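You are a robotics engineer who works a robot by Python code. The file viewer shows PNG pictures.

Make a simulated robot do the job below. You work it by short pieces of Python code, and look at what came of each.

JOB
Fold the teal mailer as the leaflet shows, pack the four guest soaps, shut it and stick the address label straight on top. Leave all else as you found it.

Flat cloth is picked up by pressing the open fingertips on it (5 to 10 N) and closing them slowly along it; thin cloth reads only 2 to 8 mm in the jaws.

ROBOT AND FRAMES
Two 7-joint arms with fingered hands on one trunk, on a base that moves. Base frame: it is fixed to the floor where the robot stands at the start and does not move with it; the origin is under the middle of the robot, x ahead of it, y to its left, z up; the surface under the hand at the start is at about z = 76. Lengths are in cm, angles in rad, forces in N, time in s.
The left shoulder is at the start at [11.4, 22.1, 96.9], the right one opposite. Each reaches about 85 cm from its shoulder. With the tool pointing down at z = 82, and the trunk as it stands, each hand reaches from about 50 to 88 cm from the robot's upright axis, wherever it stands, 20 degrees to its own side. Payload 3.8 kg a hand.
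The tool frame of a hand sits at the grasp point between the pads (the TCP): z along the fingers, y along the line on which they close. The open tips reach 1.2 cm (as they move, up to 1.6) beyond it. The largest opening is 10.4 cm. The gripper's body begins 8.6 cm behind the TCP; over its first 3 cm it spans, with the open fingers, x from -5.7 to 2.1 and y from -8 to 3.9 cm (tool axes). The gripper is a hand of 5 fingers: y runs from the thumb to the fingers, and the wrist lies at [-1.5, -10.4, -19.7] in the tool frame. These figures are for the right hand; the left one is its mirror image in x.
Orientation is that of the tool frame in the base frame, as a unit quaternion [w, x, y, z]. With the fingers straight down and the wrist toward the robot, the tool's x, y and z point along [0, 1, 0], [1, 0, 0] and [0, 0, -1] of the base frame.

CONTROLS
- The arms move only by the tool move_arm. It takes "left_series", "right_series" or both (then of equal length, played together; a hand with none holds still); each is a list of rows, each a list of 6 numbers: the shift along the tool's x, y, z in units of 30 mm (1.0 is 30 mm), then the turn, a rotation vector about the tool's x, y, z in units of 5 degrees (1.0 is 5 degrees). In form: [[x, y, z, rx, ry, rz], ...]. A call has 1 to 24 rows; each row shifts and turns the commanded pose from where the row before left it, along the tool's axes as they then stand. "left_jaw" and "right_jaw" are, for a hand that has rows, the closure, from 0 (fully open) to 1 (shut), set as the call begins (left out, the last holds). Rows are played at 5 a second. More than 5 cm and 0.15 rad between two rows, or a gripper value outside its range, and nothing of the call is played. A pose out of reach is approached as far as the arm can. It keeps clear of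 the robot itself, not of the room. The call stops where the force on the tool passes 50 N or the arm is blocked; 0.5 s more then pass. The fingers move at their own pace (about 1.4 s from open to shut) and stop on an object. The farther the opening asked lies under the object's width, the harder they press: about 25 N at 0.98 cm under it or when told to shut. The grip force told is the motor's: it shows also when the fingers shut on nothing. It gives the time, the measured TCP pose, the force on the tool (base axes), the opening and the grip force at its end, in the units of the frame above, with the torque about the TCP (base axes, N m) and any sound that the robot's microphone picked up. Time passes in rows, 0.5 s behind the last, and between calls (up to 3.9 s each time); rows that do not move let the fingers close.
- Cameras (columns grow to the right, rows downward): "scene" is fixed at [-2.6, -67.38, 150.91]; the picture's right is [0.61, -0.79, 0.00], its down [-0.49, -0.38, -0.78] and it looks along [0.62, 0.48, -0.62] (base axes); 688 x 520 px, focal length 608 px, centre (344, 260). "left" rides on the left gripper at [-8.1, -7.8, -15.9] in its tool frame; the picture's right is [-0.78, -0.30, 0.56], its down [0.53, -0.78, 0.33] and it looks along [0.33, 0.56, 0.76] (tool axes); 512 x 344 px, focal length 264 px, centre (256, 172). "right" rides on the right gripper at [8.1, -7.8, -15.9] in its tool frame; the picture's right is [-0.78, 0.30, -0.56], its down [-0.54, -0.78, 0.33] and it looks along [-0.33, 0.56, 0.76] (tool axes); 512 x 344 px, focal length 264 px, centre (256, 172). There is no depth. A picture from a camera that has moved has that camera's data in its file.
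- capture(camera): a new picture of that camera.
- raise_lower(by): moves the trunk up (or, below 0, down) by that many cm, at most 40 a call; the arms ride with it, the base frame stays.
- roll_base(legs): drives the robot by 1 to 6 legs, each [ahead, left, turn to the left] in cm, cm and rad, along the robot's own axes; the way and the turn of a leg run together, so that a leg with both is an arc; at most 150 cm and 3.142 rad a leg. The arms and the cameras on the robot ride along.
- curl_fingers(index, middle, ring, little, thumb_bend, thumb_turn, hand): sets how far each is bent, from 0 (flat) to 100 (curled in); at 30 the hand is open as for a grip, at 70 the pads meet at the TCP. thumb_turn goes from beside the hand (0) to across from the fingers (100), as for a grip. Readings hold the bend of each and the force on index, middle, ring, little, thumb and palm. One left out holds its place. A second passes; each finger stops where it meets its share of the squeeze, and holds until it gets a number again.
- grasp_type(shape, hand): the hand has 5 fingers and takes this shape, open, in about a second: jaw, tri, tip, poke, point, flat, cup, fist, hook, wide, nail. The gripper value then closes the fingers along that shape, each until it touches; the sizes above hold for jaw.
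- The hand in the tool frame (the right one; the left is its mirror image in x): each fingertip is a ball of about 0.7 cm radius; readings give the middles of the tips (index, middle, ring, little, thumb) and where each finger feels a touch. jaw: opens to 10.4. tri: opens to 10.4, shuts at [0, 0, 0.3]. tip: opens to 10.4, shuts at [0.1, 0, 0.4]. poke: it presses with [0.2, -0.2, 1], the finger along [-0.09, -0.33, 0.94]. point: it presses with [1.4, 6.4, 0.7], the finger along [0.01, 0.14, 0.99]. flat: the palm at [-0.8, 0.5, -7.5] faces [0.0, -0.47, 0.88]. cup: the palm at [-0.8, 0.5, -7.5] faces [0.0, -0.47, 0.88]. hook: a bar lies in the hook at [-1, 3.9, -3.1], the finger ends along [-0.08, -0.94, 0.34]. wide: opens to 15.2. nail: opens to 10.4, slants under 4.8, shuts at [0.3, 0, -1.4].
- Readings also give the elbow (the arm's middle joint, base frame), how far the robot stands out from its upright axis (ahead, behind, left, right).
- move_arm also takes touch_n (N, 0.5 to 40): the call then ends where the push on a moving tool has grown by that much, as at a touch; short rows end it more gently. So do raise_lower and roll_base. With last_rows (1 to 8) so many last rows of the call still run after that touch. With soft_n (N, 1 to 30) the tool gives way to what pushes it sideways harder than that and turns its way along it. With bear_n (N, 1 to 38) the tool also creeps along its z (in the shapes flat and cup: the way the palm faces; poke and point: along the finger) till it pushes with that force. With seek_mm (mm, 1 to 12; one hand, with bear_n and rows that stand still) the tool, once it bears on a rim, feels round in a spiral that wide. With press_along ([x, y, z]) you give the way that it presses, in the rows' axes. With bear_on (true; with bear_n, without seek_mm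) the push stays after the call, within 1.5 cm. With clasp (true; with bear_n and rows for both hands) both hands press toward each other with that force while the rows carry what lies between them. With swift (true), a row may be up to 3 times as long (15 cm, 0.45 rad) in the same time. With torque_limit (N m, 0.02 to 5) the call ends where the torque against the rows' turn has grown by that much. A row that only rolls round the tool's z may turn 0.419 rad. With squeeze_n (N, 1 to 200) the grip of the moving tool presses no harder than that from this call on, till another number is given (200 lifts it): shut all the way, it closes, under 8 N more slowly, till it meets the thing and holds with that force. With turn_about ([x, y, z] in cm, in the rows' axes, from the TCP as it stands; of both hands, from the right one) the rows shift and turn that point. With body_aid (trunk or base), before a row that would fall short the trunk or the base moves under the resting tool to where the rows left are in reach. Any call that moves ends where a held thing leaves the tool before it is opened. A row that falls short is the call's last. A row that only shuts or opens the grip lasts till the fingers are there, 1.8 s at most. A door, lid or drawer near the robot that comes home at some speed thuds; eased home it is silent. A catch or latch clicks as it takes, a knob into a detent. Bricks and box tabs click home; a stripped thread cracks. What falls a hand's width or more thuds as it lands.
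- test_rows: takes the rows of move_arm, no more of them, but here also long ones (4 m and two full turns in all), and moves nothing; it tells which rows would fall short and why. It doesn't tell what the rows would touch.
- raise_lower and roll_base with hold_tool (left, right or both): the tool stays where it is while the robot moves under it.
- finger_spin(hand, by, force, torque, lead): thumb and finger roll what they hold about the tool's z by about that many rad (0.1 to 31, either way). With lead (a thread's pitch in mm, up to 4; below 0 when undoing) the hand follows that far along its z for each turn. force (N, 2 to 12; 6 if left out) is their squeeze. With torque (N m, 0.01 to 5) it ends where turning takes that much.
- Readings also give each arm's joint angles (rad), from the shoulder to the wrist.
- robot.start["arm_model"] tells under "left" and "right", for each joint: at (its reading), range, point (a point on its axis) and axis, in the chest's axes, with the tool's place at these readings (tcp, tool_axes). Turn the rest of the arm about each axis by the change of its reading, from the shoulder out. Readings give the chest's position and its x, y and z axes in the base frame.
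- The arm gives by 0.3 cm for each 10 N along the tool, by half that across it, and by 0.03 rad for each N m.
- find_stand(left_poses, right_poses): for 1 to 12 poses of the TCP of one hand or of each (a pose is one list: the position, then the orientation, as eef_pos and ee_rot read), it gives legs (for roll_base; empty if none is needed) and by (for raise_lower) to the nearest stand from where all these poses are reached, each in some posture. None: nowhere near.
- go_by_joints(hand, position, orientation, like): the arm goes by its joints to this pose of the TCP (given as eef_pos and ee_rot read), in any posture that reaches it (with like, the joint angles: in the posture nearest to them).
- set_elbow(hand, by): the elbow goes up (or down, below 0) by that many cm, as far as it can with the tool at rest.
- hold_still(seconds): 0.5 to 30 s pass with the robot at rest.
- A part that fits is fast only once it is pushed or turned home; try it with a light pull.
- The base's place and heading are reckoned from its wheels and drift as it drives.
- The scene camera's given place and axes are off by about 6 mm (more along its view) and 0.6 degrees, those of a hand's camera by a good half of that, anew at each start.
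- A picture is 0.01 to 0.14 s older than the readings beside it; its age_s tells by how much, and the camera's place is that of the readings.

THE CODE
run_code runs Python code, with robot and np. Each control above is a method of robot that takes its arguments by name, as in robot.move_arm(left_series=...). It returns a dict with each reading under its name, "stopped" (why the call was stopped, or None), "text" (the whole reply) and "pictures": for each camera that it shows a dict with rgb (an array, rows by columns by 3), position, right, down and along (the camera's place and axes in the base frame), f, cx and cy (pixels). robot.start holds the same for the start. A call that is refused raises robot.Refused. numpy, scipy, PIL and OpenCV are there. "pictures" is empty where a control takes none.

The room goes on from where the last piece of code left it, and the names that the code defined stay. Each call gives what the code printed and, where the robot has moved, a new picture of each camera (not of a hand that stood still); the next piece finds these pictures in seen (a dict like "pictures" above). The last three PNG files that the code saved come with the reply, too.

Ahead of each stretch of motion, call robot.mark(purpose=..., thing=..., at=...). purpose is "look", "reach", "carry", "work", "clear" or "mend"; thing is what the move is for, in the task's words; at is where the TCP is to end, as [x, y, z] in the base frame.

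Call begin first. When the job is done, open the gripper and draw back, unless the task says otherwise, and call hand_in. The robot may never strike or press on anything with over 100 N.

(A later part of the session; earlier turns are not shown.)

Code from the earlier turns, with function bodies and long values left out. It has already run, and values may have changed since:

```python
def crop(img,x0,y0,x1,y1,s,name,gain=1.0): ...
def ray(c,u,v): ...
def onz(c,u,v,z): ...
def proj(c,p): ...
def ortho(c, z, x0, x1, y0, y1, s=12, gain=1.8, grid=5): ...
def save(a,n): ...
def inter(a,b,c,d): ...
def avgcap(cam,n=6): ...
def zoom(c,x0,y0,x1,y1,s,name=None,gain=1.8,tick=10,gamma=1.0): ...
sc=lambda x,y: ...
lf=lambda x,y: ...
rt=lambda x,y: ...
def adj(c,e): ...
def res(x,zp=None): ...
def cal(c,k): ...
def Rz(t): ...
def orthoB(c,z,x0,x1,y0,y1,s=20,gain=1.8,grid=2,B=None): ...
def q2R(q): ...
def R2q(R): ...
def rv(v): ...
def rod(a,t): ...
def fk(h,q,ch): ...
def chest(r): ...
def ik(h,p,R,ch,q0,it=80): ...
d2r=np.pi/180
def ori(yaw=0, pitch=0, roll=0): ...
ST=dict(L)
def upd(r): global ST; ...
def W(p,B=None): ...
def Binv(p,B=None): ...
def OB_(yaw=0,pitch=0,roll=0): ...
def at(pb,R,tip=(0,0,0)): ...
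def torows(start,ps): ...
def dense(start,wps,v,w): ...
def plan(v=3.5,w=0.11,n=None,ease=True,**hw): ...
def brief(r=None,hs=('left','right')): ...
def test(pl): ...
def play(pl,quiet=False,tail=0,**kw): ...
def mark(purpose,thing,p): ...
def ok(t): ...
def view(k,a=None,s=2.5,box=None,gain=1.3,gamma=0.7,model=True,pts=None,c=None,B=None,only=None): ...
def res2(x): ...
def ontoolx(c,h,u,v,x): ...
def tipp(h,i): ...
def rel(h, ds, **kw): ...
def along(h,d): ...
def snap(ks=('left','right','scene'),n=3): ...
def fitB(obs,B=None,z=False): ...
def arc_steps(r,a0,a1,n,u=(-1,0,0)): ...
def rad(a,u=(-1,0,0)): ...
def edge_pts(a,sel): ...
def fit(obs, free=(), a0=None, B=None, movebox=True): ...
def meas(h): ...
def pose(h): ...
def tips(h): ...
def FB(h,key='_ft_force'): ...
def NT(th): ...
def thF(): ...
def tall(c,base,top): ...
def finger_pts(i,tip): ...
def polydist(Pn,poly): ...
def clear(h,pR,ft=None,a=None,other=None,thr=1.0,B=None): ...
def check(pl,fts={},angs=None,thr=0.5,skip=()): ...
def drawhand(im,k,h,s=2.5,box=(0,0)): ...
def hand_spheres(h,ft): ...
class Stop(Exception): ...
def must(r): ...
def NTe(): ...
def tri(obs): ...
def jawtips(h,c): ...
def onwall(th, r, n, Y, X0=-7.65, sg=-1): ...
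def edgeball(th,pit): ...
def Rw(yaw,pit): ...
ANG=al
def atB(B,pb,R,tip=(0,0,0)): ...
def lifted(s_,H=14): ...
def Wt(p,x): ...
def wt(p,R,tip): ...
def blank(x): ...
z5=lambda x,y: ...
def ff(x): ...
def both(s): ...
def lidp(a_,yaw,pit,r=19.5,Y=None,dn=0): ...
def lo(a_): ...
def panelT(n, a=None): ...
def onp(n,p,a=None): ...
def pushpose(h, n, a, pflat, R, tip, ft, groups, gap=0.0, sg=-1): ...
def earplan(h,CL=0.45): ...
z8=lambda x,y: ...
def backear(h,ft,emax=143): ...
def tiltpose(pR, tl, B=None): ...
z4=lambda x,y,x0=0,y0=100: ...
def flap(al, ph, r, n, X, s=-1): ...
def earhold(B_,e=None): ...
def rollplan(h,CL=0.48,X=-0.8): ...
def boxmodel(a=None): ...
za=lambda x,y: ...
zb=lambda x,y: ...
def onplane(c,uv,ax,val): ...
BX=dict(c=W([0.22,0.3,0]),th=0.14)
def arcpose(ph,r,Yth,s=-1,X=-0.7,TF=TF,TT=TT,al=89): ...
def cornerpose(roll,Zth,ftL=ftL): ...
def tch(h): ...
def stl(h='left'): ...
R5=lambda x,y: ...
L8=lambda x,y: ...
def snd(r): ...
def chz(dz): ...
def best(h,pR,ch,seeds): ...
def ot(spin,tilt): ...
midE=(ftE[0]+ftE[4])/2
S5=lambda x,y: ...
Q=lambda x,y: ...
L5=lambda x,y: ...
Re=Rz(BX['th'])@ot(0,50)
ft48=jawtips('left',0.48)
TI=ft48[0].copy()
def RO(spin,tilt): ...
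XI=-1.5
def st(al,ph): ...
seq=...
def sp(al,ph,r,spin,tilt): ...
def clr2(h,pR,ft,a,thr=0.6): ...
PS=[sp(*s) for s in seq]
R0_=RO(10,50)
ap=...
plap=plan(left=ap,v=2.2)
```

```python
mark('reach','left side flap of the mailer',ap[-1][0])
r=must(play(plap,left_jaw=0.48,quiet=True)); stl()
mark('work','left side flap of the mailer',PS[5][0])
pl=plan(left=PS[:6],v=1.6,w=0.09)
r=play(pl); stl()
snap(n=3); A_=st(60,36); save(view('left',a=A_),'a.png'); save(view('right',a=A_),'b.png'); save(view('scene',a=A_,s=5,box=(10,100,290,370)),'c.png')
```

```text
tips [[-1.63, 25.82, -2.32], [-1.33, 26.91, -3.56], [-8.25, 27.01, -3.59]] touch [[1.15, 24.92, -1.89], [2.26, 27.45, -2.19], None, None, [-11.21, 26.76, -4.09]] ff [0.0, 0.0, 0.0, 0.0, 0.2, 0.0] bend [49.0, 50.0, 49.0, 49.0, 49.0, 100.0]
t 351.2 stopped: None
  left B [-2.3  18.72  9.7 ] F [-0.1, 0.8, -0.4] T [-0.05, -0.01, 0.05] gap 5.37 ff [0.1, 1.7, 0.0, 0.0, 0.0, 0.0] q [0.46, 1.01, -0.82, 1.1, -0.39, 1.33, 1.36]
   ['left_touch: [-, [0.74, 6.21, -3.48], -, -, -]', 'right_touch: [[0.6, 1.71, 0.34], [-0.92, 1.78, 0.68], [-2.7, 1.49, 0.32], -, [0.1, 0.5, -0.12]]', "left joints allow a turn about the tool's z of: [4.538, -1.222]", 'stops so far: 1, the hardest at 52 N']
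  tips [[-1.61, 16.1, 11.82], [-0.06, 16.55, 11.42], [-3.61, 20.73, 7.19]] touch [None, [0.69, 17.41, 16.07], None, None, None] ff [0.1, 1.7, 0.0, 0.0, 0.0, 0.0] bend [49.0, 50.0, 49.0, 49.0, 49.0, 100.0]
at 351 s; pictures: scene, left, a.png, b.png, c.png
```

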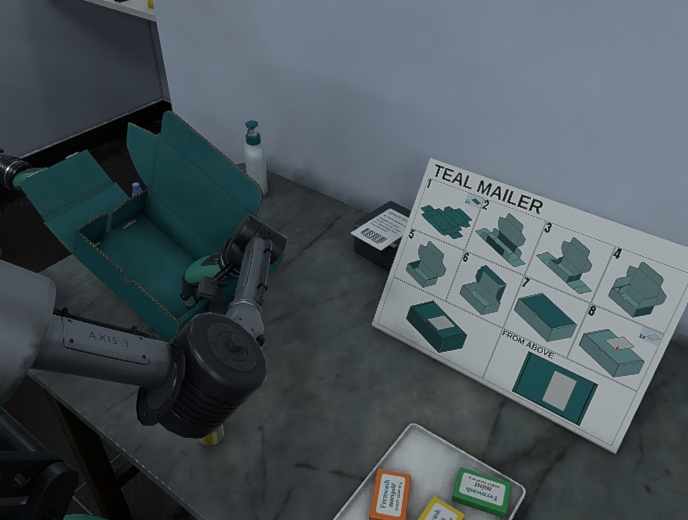

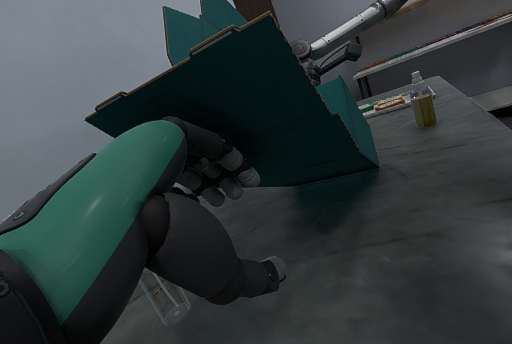

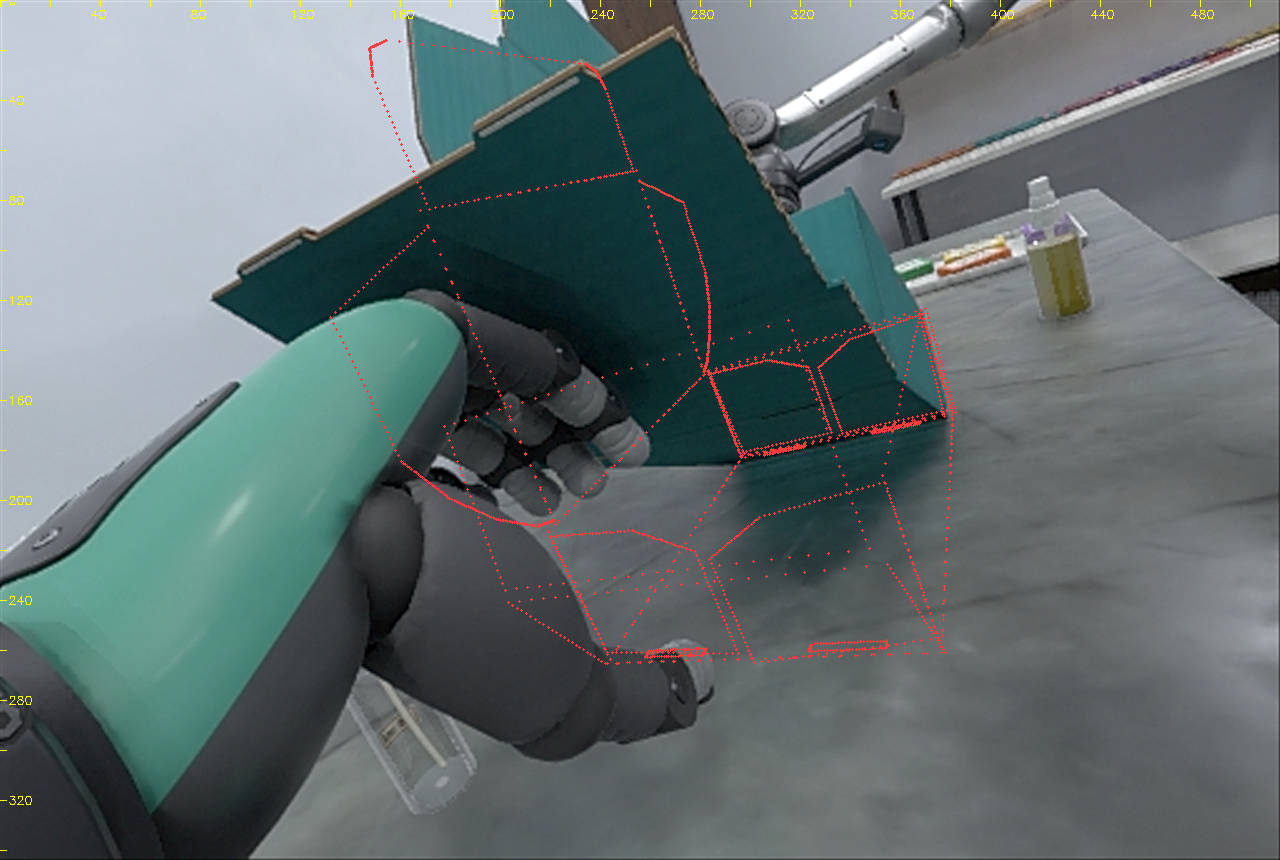

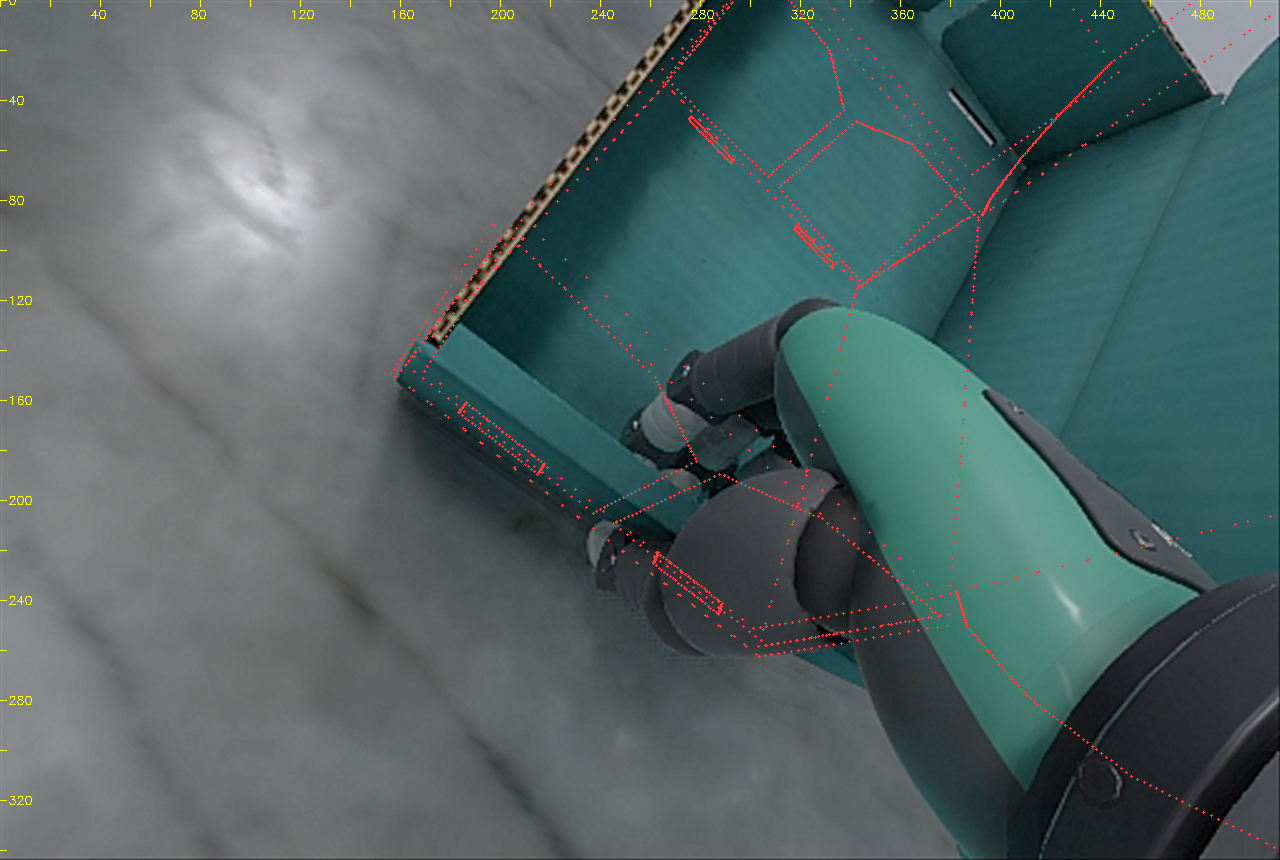

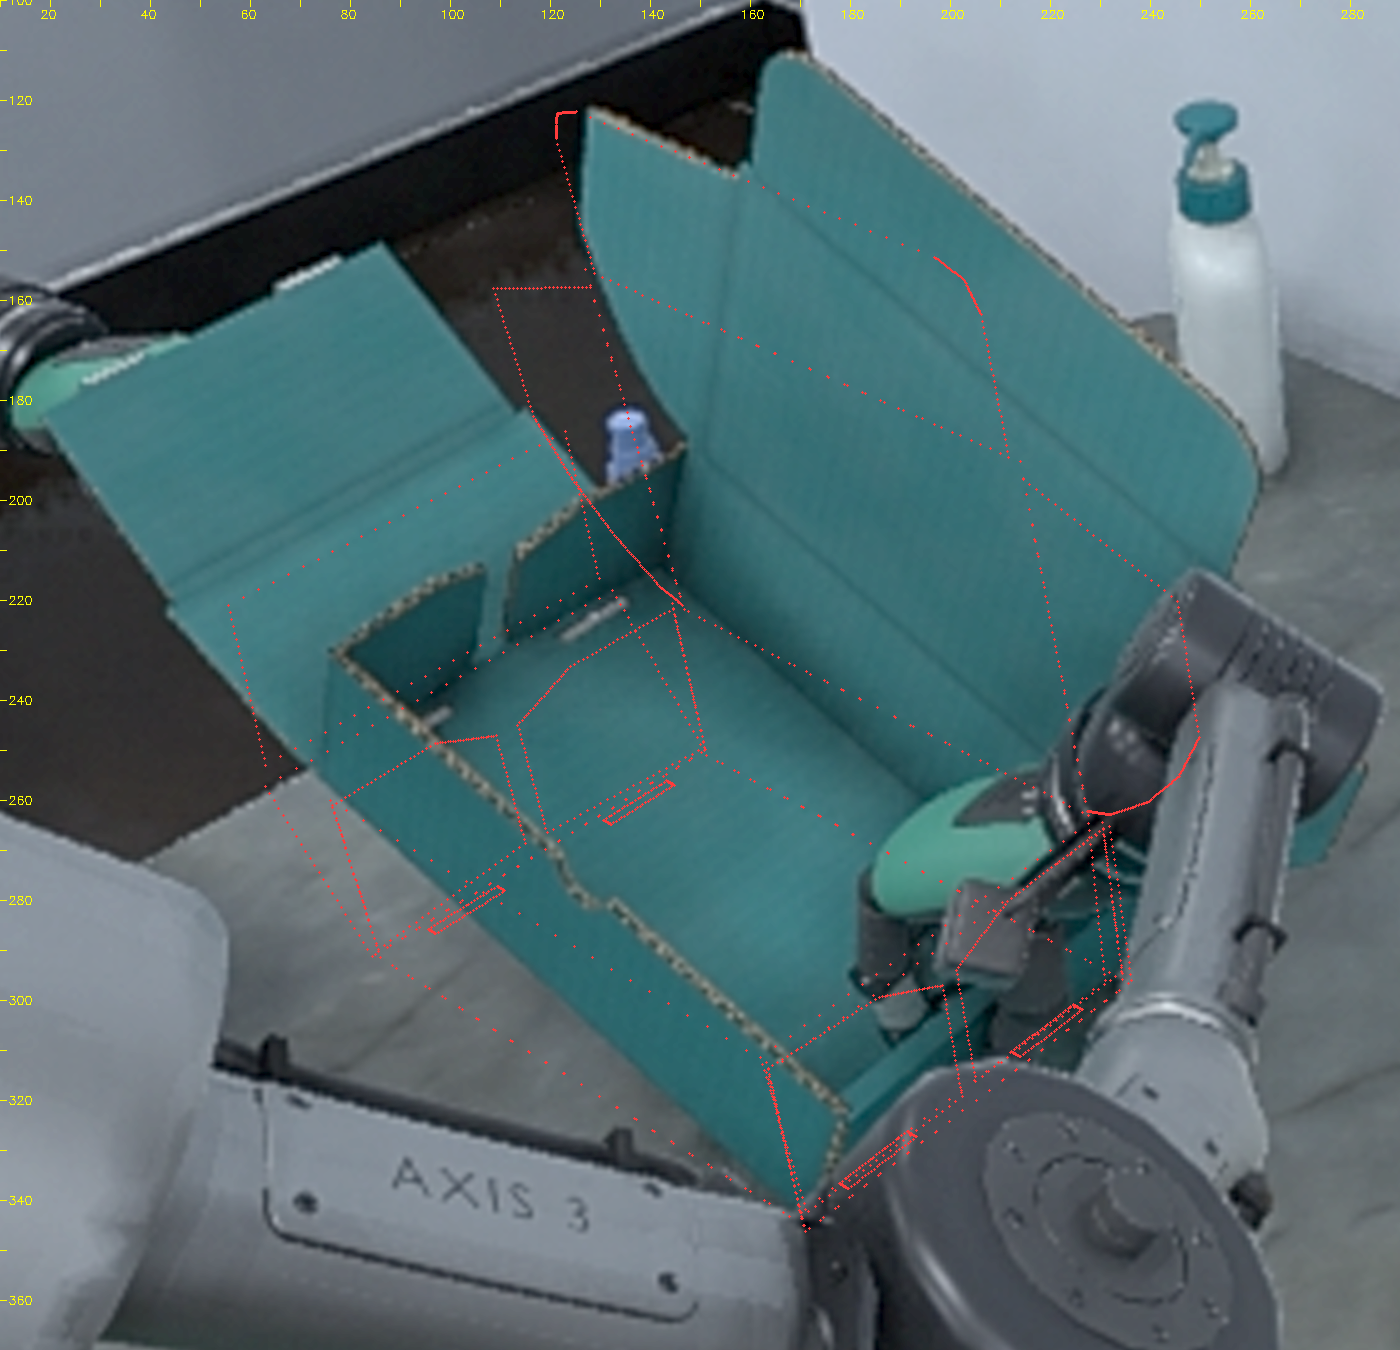

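```python
_bm1=boxmodel
def boxmodel(a=None):
    a=dict(a or {}); M=_bm1(a); tr=a.get('tipR',0)
    if tr:
        R=rv([tr*d2r,0,0]); c=np.array([0,-11.98,-0.18]); M={k:(v-c)@R.T+c for k,v in M.items()}
    return M
obs=[('scene','iL',1,S5(45,420)),('scene','iL',2,S5(384,243)),('scene','oL',1,S5(166,612)),('scene','oL',2,S5(527,410)),('scene','F',2,S5(335,653)),('scene','F',1,S5(850,1112)),('scene','B',2,S5(686,443)),
('scene','wL',5,S5(590,108)),('scene','wL',6,S5(740,176)),('left','iL',1,Q(674,28)),('left','iL',2,Q(212,297)),('left','F',0,Q(948,416)),('left','oL',1,Q(845,281))]
b,a=fit(obs,('tipR','oL','phL'),dict(ANG,tipR=22,oL=15,phL=10))
ftR=np.array(ST['right_fingertips']); p,R=meas('right'); print(Binv(p,b),np.round(tips('right'),2),tch('right'),ST['right_ft_force'],ST['right_torque'],ST['right_finger forces'])
print(clear('right',(p,R),ftR,a,B=b,thr=1.5))
c_t=(ftR[0]+ftR[4])/2; c_t[0]=0; pc=Binv(p+R@c_t,b); print(pc)
for pit in (0,-10,-15,-20,-25,-30):
    p2=atB(b,(pc[0],-11.55,1.9),ori(93,pit),c_t); c=clear('right',p2,ftR,dict(ANG),B=b,thr=1.2)
    r=robot.test_rows(right_series=torows(pose('right'),[p2])); print(pit,{k:v for k,v in c.items() if k[:2] in('th','pa','wr','he','ca')},r['text'].split('\n')[0][:120])
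```

```text
box [44.41 10.71 76.28] 0.073 {'tipR': np.float64(25.3), 'oL': np.float64(14.4), 'phL': np.float64(9.1)} res [-2.3 -2.3 -0.9 -0.4  0.1 -0.6 -0.1  0.3 -0.7 -1.7 -1.6 -1.6 -0.4 -0.8  0.6 -1.4 -0.2 -0.5  0.6  1.5  3.5 -0.7 -0.3 -1.1 -0.9 -0.1]
[ -0.18 -13.75   1.84] [[ -0.59 -10.99   1.66]
 [  1.06 -10.73   1.75]
 [  2.71 -10.71   1.83]
 [  4.25 -10.38   3.13]
 [  0.04 -13.01   1.75]] [[-0.61, -11.38, 1.58], [0.89, -11.12, 1.24], [2.69, -11.22, 1.58], None, [0.03, -12.55, 1.98]] [-0.1, -1.4, 1.1] [0.39, 0.04, -0.03] [14.6, 6.1, 1.1, 0.0, 23.1, 0.0]
{'f0t-iR': -0.6, 'thb-oR': -0.4, 'f1t-iR': -0.4, 'f2t-iR': -0.4, 'f0t-eFR': -0.2, 'f1t-eBR': -0.0, 'f2t-eBR': -0.0, 'th-oR': 0.0, 'thb-iR': -0.0, 'f0t-oR': 0.1, 'tht-oR': 0.1, 'f1t-oR': 0.3, 'f2t-oR': 0.3, 'f3t-iR': 0.3, 'tht-eFR': 0.4, 'f1t-base': 0.6, 'f0t-base': 0.6, 'f1t-eFR': 0.6, 'f0t-eBR': 0.6, 'tht-eBR': 0.6, 'f2t-base': 0.7, 'f3t-eBR': 0.7, 'th-iR': 0.7, 'th-eFR': 0.8, 'th-eBR': 0.8, 'tht-iR': 0.8, 'f3t-oR': 1.0, 'f0t-table': 1.0, 'tht-table': 1.0, 'f0-iR': 1.1, 'f1t-table': 1.1, 'f2t-table': 1.1, 'f1-base': 1.2, 'heel-lid': 1.2, 'thb-eFR': 1.2, 'thb-eBR': 1.2, 'heel-wR': 1.2, 'f2-iR': 1.2, 'f3-iR': 1.3, 'f0-base': 1.4, 'f1-iR': 1.4}
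[ -0.25 -12.68   1.71]
0 {'tht-oR': -0.0, 'tht-eFR': 0.3, 'tht-eBR': 0.5, 'tht-iR': 0.7, 'thb-oR': 1.1} every row is in reach
-10 {'tht-oR': -0.1, 'tht-eFR': 0.2, 'thb-oR': 0.2, 'tht-eBR': 0.4, 'tht-iR': 0.6, 'th-oR': 0.8, 'thb-iR': 0.9} every row is in reach
-15 {'thb-oR': -0.1, 'tht-oR': -0.1, 'tht-eFR': 0.2, 'tht-eBR': 0.4, 'th-oR': 0.4, 'thb-iR': 0.4, 'tht-iR': 0.6, 'th-eFR': 1.0, 'th-eBR': 1.1, 'th-iR': 1.1} every row is in reach
-20 {'thb-oR': -0.3, 'tht-oR': -0.1, 'th-oR': -0.0, 'thb-iR': 0.0, 'tht-eFR': 0.2, 'tht-eBR': 0.4, 'tht-iR': 0.6, 'th-eFR': 0.7, 'th-iR': 0.7, 'th-eBR': 0.8, 'thb-eFR': 1.2} every row is in reach
-25 {'th-oR': -0.4, 'thb-oR': -0.4, 'thb-iR': -0.3, 'tht-oR': -0.2, 'tht-eFR': 0.1, 'th-iR': 0.3, 'tht-eBR': 0.4, 'th-eFR': 0.5, 'tht-iR': 0.5, 'th-eBR': 0.6, 'thb-eFR': 1.1} every row is in reach
-30 {'th-oR': -0.9, 'thb-iR': -0.4, 'thb-oR': -0.3, 'tht-oR': -0.2, 'th-iR': -0.2, 'tht-eFR': 0.1, 'th-eFR': 0.2, 'tht-eBR': 0.3, 'th-eBR': 0.4, 'tht-iR': 0.5, 'wrist-tuck': 0.9, 'thb-eFR': 1.1} every row is in reach
at 351 s; pictures: scene
```

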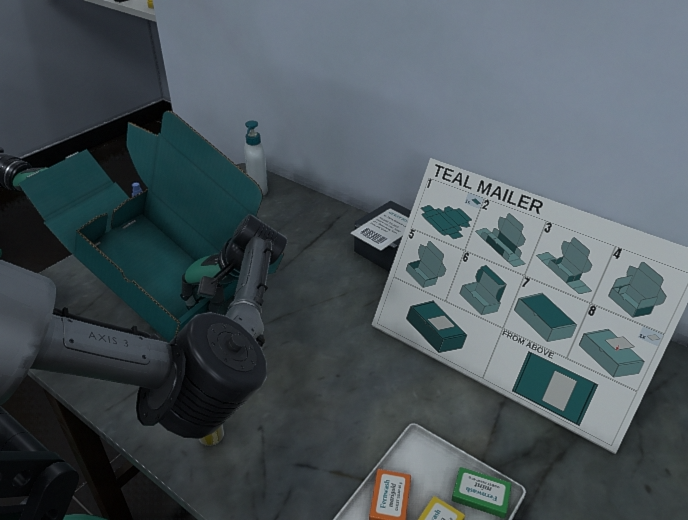

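```python
bt,at_=b,a
pr0,Rr0=pose('right'); piv=W([0,-11.98,-0.18],bt); ax=Rz(bt['th'])@np.array([1.,0,0])
def rollR(deg):
    Rr=rv(-ax*deg*d2r); return (piv+Rr@(pr0-piv)+np.array([0,0,-0.15*deg/20]),Rr@Rr0)
wl=[at((XI,20.5,10.3),RO(55,49),TI),at((XI,25.3,8.2),RO(38,51),TI),at((XI,29.3,6.2),RO(22,51),TI)]
plL=plan(left=wl,v=1.3,w=0.07); n=len(plL['left'])
f=np.clip((np.arange(1,n+4)-2)/(n+1),0,1); f=f*f*(3-2*f)
pl=dict(left=plL['left']+[plL['left'][-1]]*3,right=[rollR(20*x) for x in f])
print(n,clear('right',pl['right'][-1],ftR,dict(ANG),B=bt,thr=1.5)); assert ok(test(pl))
mark('mend','mailer, set back flat',wl[-1][0])
r=play(pl); stl('right'); snd(r)
snap(n=3); A_=dict(ANG); save(view('left',a=A_,B=bt),'a.png'); save(view('right',a=A_,B=bt),'b.png'); save(view('scene',a=A_,B=bt,s=5,box=(10,100,290,370)),'c.png')
```

```text
13 {'f0t-iR': -0.7, 'f1t-iR': -0.6, 'f2t-iR': -0.6, 'f0t-eFR': -0.3, 'f1t-eBR': -0.2, 'f2t-eBR': -0.2, 'thb-oR': -0.1, 'f0t-oR': -0.0, 'f1t-oR': 0.1, 'f2t-oR': 0.1, 'f3t-iR': 0.1, 'tht-oR': 0.3, 'f1t-eFR': 0.5, 'f0t-eBR': 0.5, 'f3t-eBR': 0.5, 'thb-iR': 0.5, 'tht-eFR': 0.6, 'f1t-table': 0.6, 'f0t-table': 0.6, 'th-oR': 0.7, 'f2t-table': 0.7, 'tht-eBR': 0.8, 'f3t-oR': 0.8, 'f3-iR': 0.8, 'f0-iR': 0.9, 'f2-iR': 1.0, 'tht-iR': 1.0, 'th-eFR': 1.2, 'f3-eBR': 1.2, 'th-eBR': 1.2, 'heel-wR': 1.2, 'f1-iR': 1.2, 'f0-eFR': 1.3, 'thb-eBR': 1.3, 'tht-table': 1.3, 'thb-eFR': 1.4, 'f2-eBR': 1.4, 'th-iR': 1.4, 'f1-table': 1.4}
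test 16 rows: every row is in reach
left fingertips at the last pose, as now bent (base frame): [[42.9, 39.1, 82.6], [43.5, 40.2, 81.3], [44.2, 41.4, 80.5], [44.8, 43.2, 80.1], [36.7, 41.1, 80.2]]
right fingertips at the last pose, as now bent (base frame): [[44.4, -0.4, 77.6], [45.9, -0.1, 77.7], [47.5, 0.0, 77.8], [49.1, 0.8, 78.9], [45.0, -2.2, 78.4]]
t 354.8 stopped: None
  left B [-4.39 30.53  5.11] F [-0.9, -0.9, 0.4] T [-0.03, -0.01, 0.01] gap 5.36 ff [0.0, 0.0, 0.0, 0.1, 0.0, 0.0] q [0.3, 1.13, -0.83, 0.96, -0.16, 1.13, 1.82]
  right B [  0.11 -12.13   2.34] F [-0.5, -1.7, 3.3] T [0.27, 0.0, 0.02] gap 1.53 ff [14.4, 5.3, 1.2, 0.1, 22.4, 0.0] q [0.92, 0.34, -1.23, 1.27, 1.21, -1.23, -0.9]
   ['right_touch: [[0.6, 1.73, 0.43], [-0.99, 1.74, 0.44], [-2.73, 1.5, 0.17], -, [0.02, 0.72, -0.14]]', "left joints allow a turn about the tool's z of: [0.349, -0.873]", "right joints allow a turn about the tool's z of: [2.793, -0.873]", 'stops so far: 1, the hardest at 52 N']
  tips [[-0.74, -10.2, 1.5], [0.96, -10.07, 1.41], [0.04, -12.02, 2.38]] touch [[-0.68, -10.7, 1.52], [0.9, -10.52, 1.47], [2.65, -10.47, 1.76], None, [0.0, -11.42, 2.35]] ff [14.4, 5.3, 1.2, 0.1, 22.4, 0.0] bend [59.0, 59.0, 60.0, 60.0, 73.0, 100.0]
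at 355 s; pictures: scene, right, left, a.png, b.png, c.png
```

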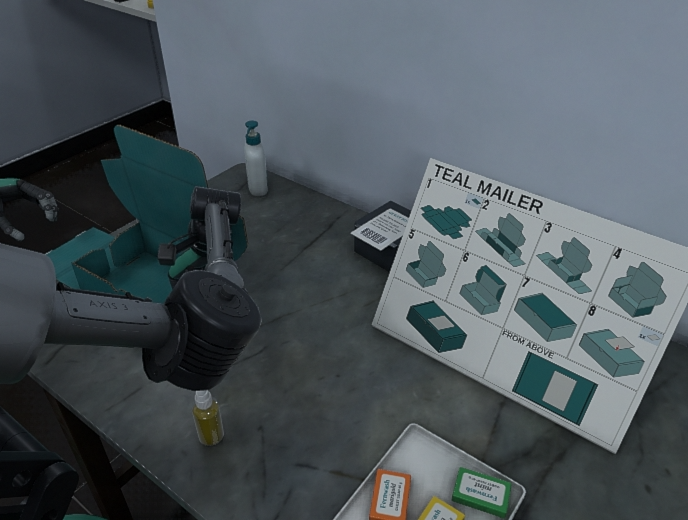

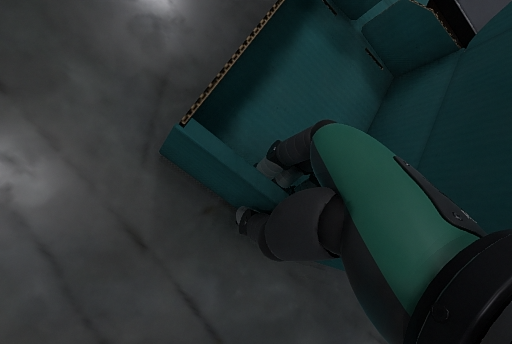

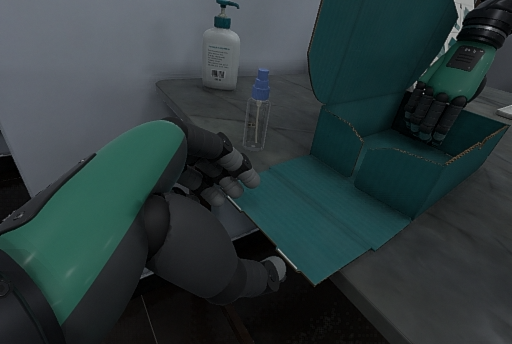

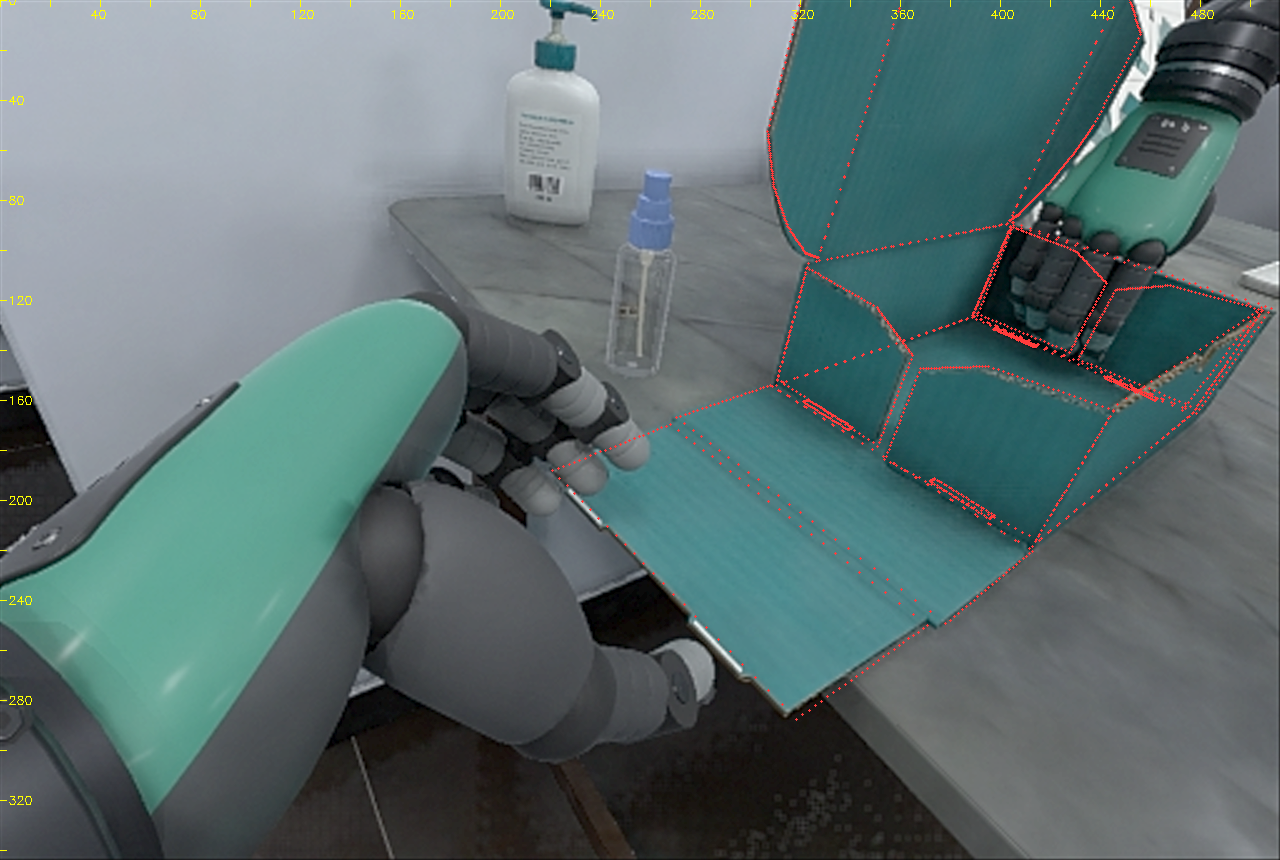

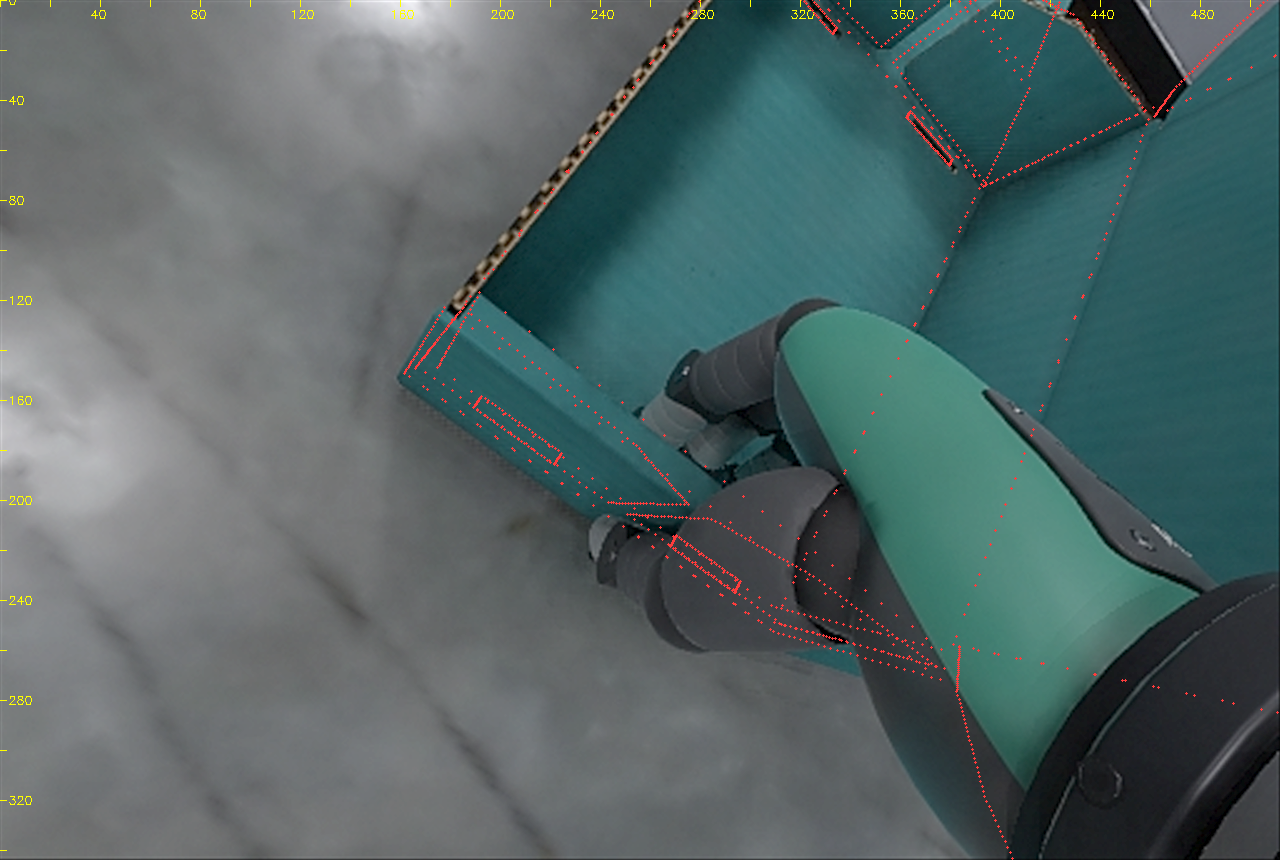

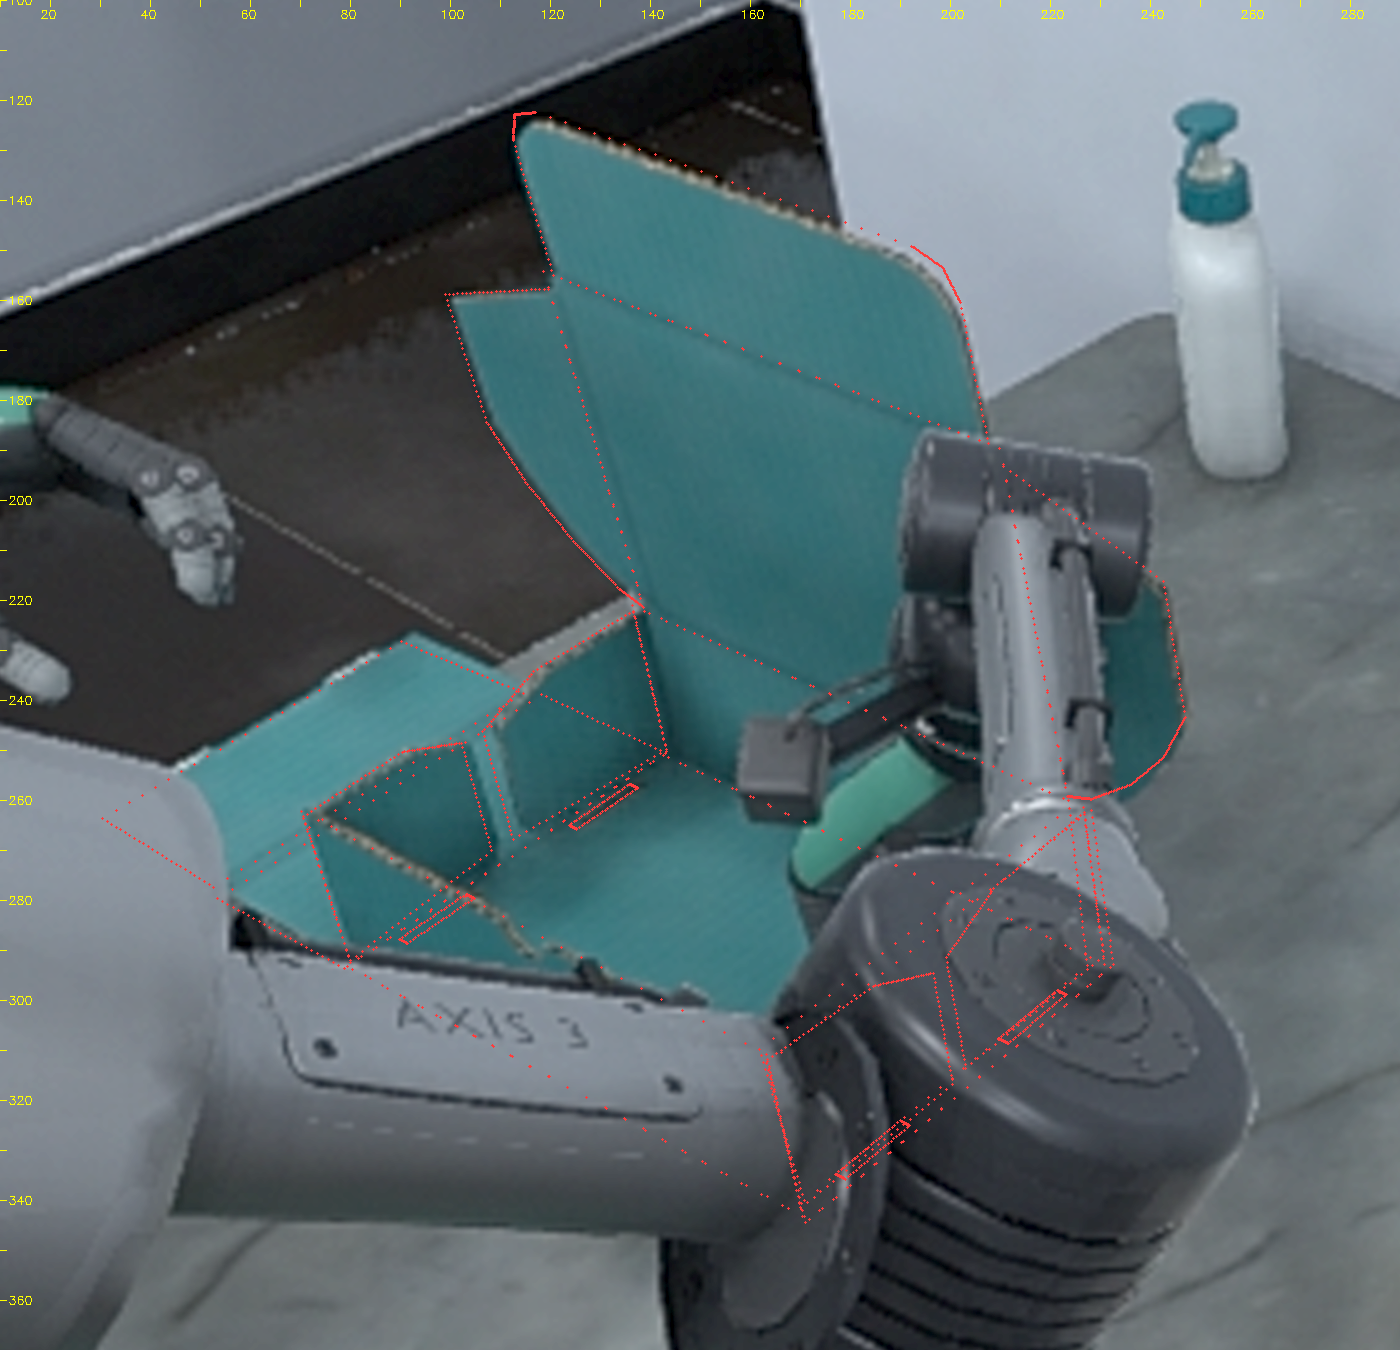

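```python
BX.update(bt)
snap(('left','right'),8)
save(view('left',s=9,box=(300,90,460,230),model=False,gain=1.6),'a.png'); save(view('right',s=9,box=(300,0,470,90),model=False,gain=1.6),'b.png')
```

```text
at 355 s; pictures: a.png, b.png
```

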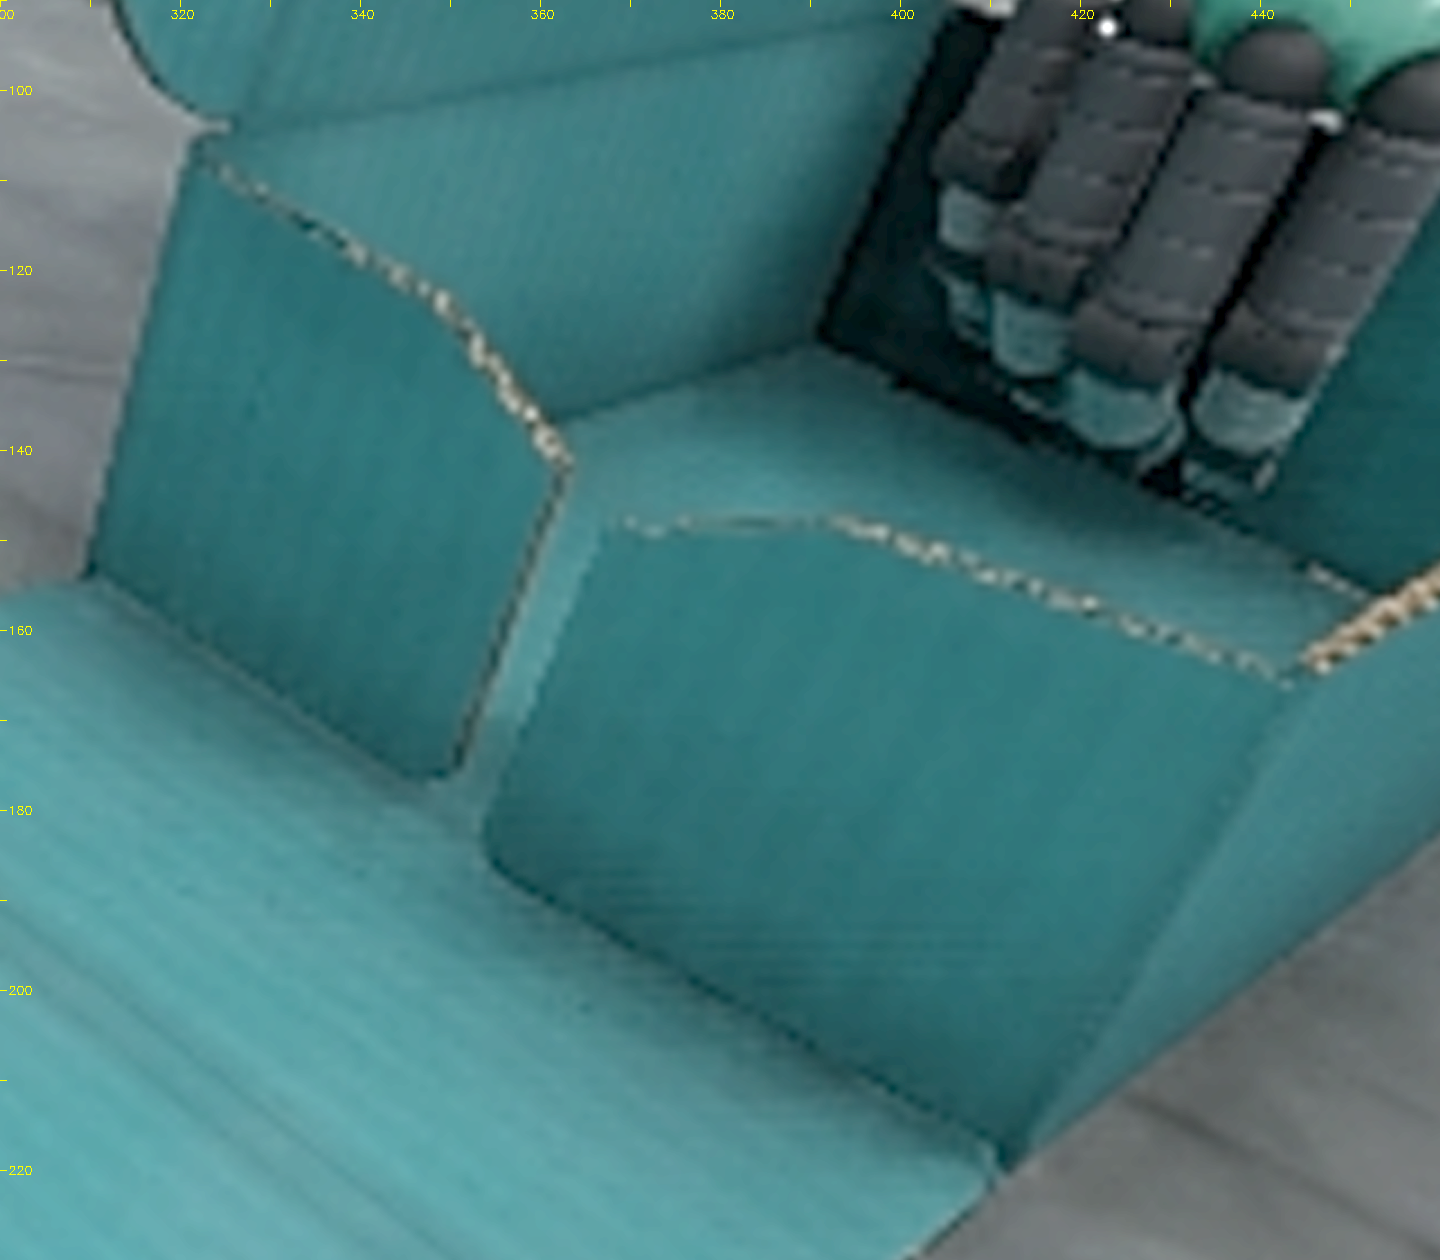

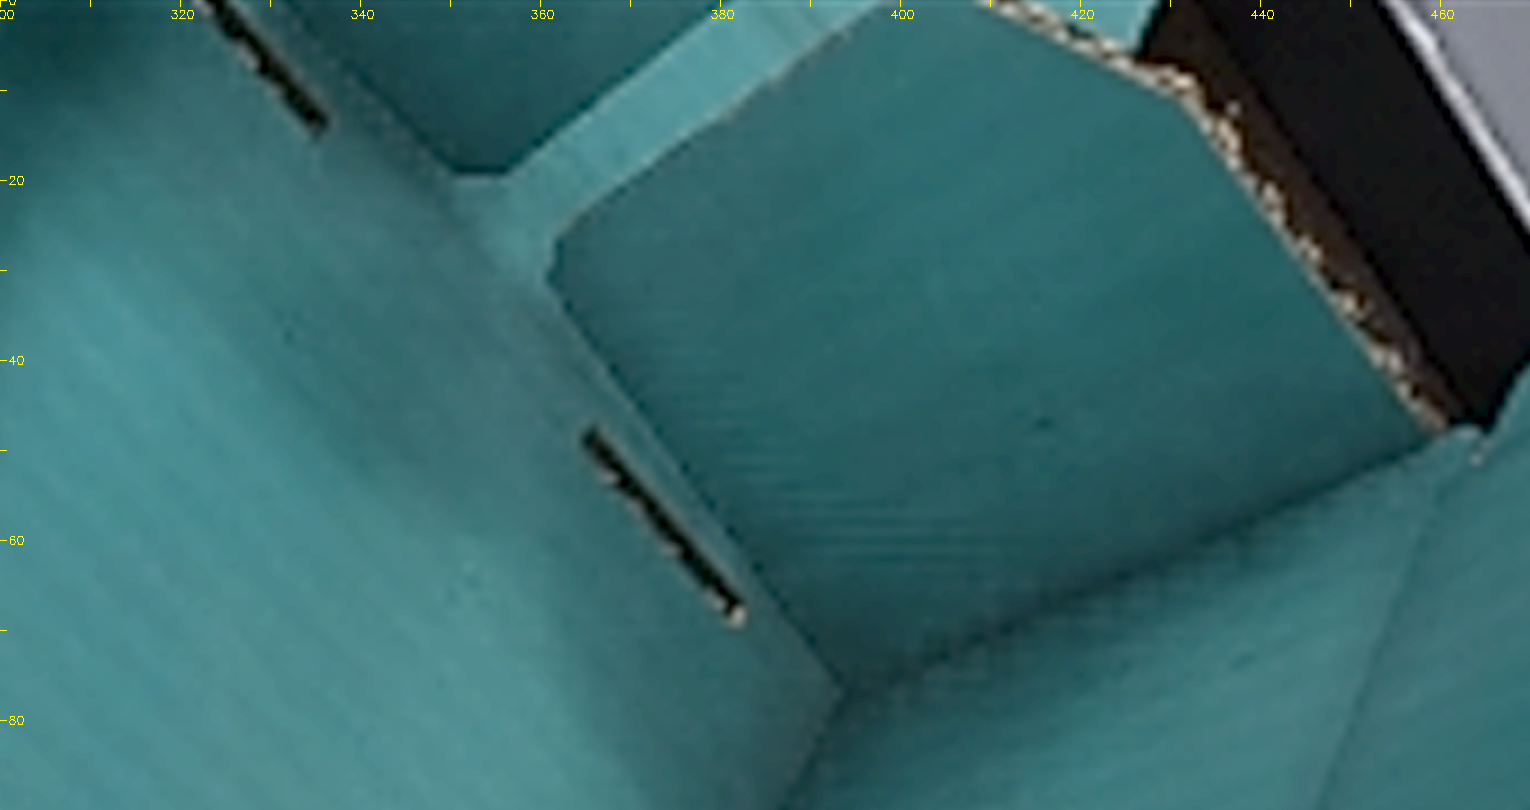

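```python
L9=lambda x,y:(300+x/9,90+y/9); R9=lambda x,y:(300+x/9,y/9)
obs=[('left','iL',1,Q(787,713)),('left','oL',1,Q(937,626)),('left','F',3,L9(1015,1160)),('left','F',2,L9(1300,660)),('left','B',3,L9(92,572)),('left','B',2,L9(203,140)),
('left','eFL',3,L9(838,520)),('left','eFL',2,L9(610,522)),('left','eBL',3,L9(444,296)),('left','eBL',2,L9(568,464)),('left','F',1,Q(1262,310)),('right','eBL',3,R9(1190,95)),('right','B',2,R9(1462,425)),('right','slotL1','c',R9(662,520))]
b,a=fit(obs,('F','B','eFL','eBL'))
BX.update(b); ANG.update({k:float(a[k]) for k in ('F','B','eFL','eBL')})
ftE=jawtips('left',0.1); TT_=ftE[4].copy()
def Rf(yaw): return Rz(BX['th']+yaw*d2r)@ot(0,50)
w=[at((-6.5,23,5.2),Rf(-3),TT_),at((-5.1,14.2,4.8),Rf(1),TT_)]
w2=[at((-5.2,10.5,4.7),Rf(4),TT_),at((-5.8,8.6,4.7),Rf(6),TT_),at((-6.3,7.9,4.7),Rf(7),TT_)]
for e in (165,170,175): print(e,clear('left',w2[-1],ftE,dict(ANG,eFL=e,eBL=150),thr=0.6))
print(np.round(Binv(ftE@w2[-1][1].T+w2[-1][0]),1))
pl=plan(left=w,v=2.5); check(pl,{'left':ftE}); assert ok(test(plan(left=w+w2,v=2.5)))
```

```text
box [44.35 10.71 76.28] 0.06 {'F': np.float64(91.6), 'B': np.float64(88.2), 'eFL': np.float64(82.5), 'eBL': np.float64(85.4)} res [-0.1 -0.   0.9 -2.1 -1.3 -0.7 -0.1 -2.2 -0.  -0.1 -0.3 -1.2  0.3 -1.5 -1.4 -0.6 -0.1 -1.5  0.3 -1.2  2.1 -1.2 -0.4 -3.6 -0.4 -2.  -1.4 -1.6]
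165 {'tht-eFL': -0.6, 'th-eFL': -0.2, 'th-F': 0.4, 'tht-F': 0.4}
170 {'tht-eFL': -0.3, 'th-eFL': 0.0, 'th-F': 0.4, 'tht-F': 0.4}
175 {'tht-eFL': 0.1, 'th-eFL': 0.2, 'th-F': 0.4, 'tht-F': 0.4}
[[ 4.4  8.7  5. ]
 [ 4.3  9.8  3.7]
 [ 4.2 11.2  2.7]
 [ 3.7 13.5  2.7]
 [-6.3  7.9  4.7]]
check left {}
test 11 rows: every row is in reach
left fingertips at the last pose, as now bent (base frame): [[46.5, 19.5, 81.3], [46.3, 20.5, 80.0], [46.2, 21.9, 79.0], [45.9, 23.8, 78.6], [39.7, 18.6, 80.9]]
at 355 s; pictures: scene
```

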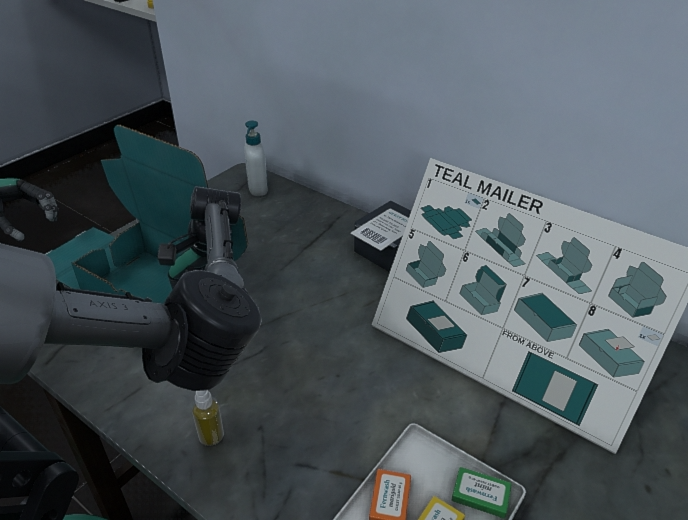

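```python
mark('mend','front left ear of the mailer',w2[-1][0])
r=must(play(pl,left_jaw=0.1,quiet=True))
r=play(plan(left=w2,v=0.5,ease=False),touch_n=6); stl()
snap(('left','right'),4); A_=dict(ANG,eFL=170,eBL=145); save(view('left',a=A_),'a.png'); save(view('right',a=A_),'b.png')
```

```text
t 359.9 stopped: None
  left B [-1.    8.81  4.89] F [1.7, 1.3, 0.3] T [-0.01, 0.03, 0.01] gap 9.17 ff [0.7, 0.1, 0.0, 0.0, 2.2, 0.0] q [0.18, 1.15, -0.87, 1.81, -0.19, -0.03, 2.21]
   ['left_touch: [[-1.1, 5.96, 0.97], -, -, -, [-0.57, -6.17, 0.05]]', 'right_touch: [[0.53, 1.79, 0.47], [-1.03, 1.8, 0.54], [-2.72, 1.56, 0.18], -, [0.11, 0.64, -0.06]]', "left joints allow a turn about the tool's z of: [6.283, -3.316]", 'stops so far: 1, the hardest at 52 N']
  tips [[4.48, 8.73, 5.17], [4.31, 9.84, 3.85], [-6.3, 7.73, 4.87]] touch [[5.1, 8.11, 5.13], None, None, None, [-7.07, 7.66, 5.28]] ff [0.7, 0.1, 0.0, 0.0, 2.2, 0.0] bend [34.0, 34.0, 34.0, 34.0, 36.0, 97.0]
at 360 s; pictures: scene, left, a.png, b.png
```

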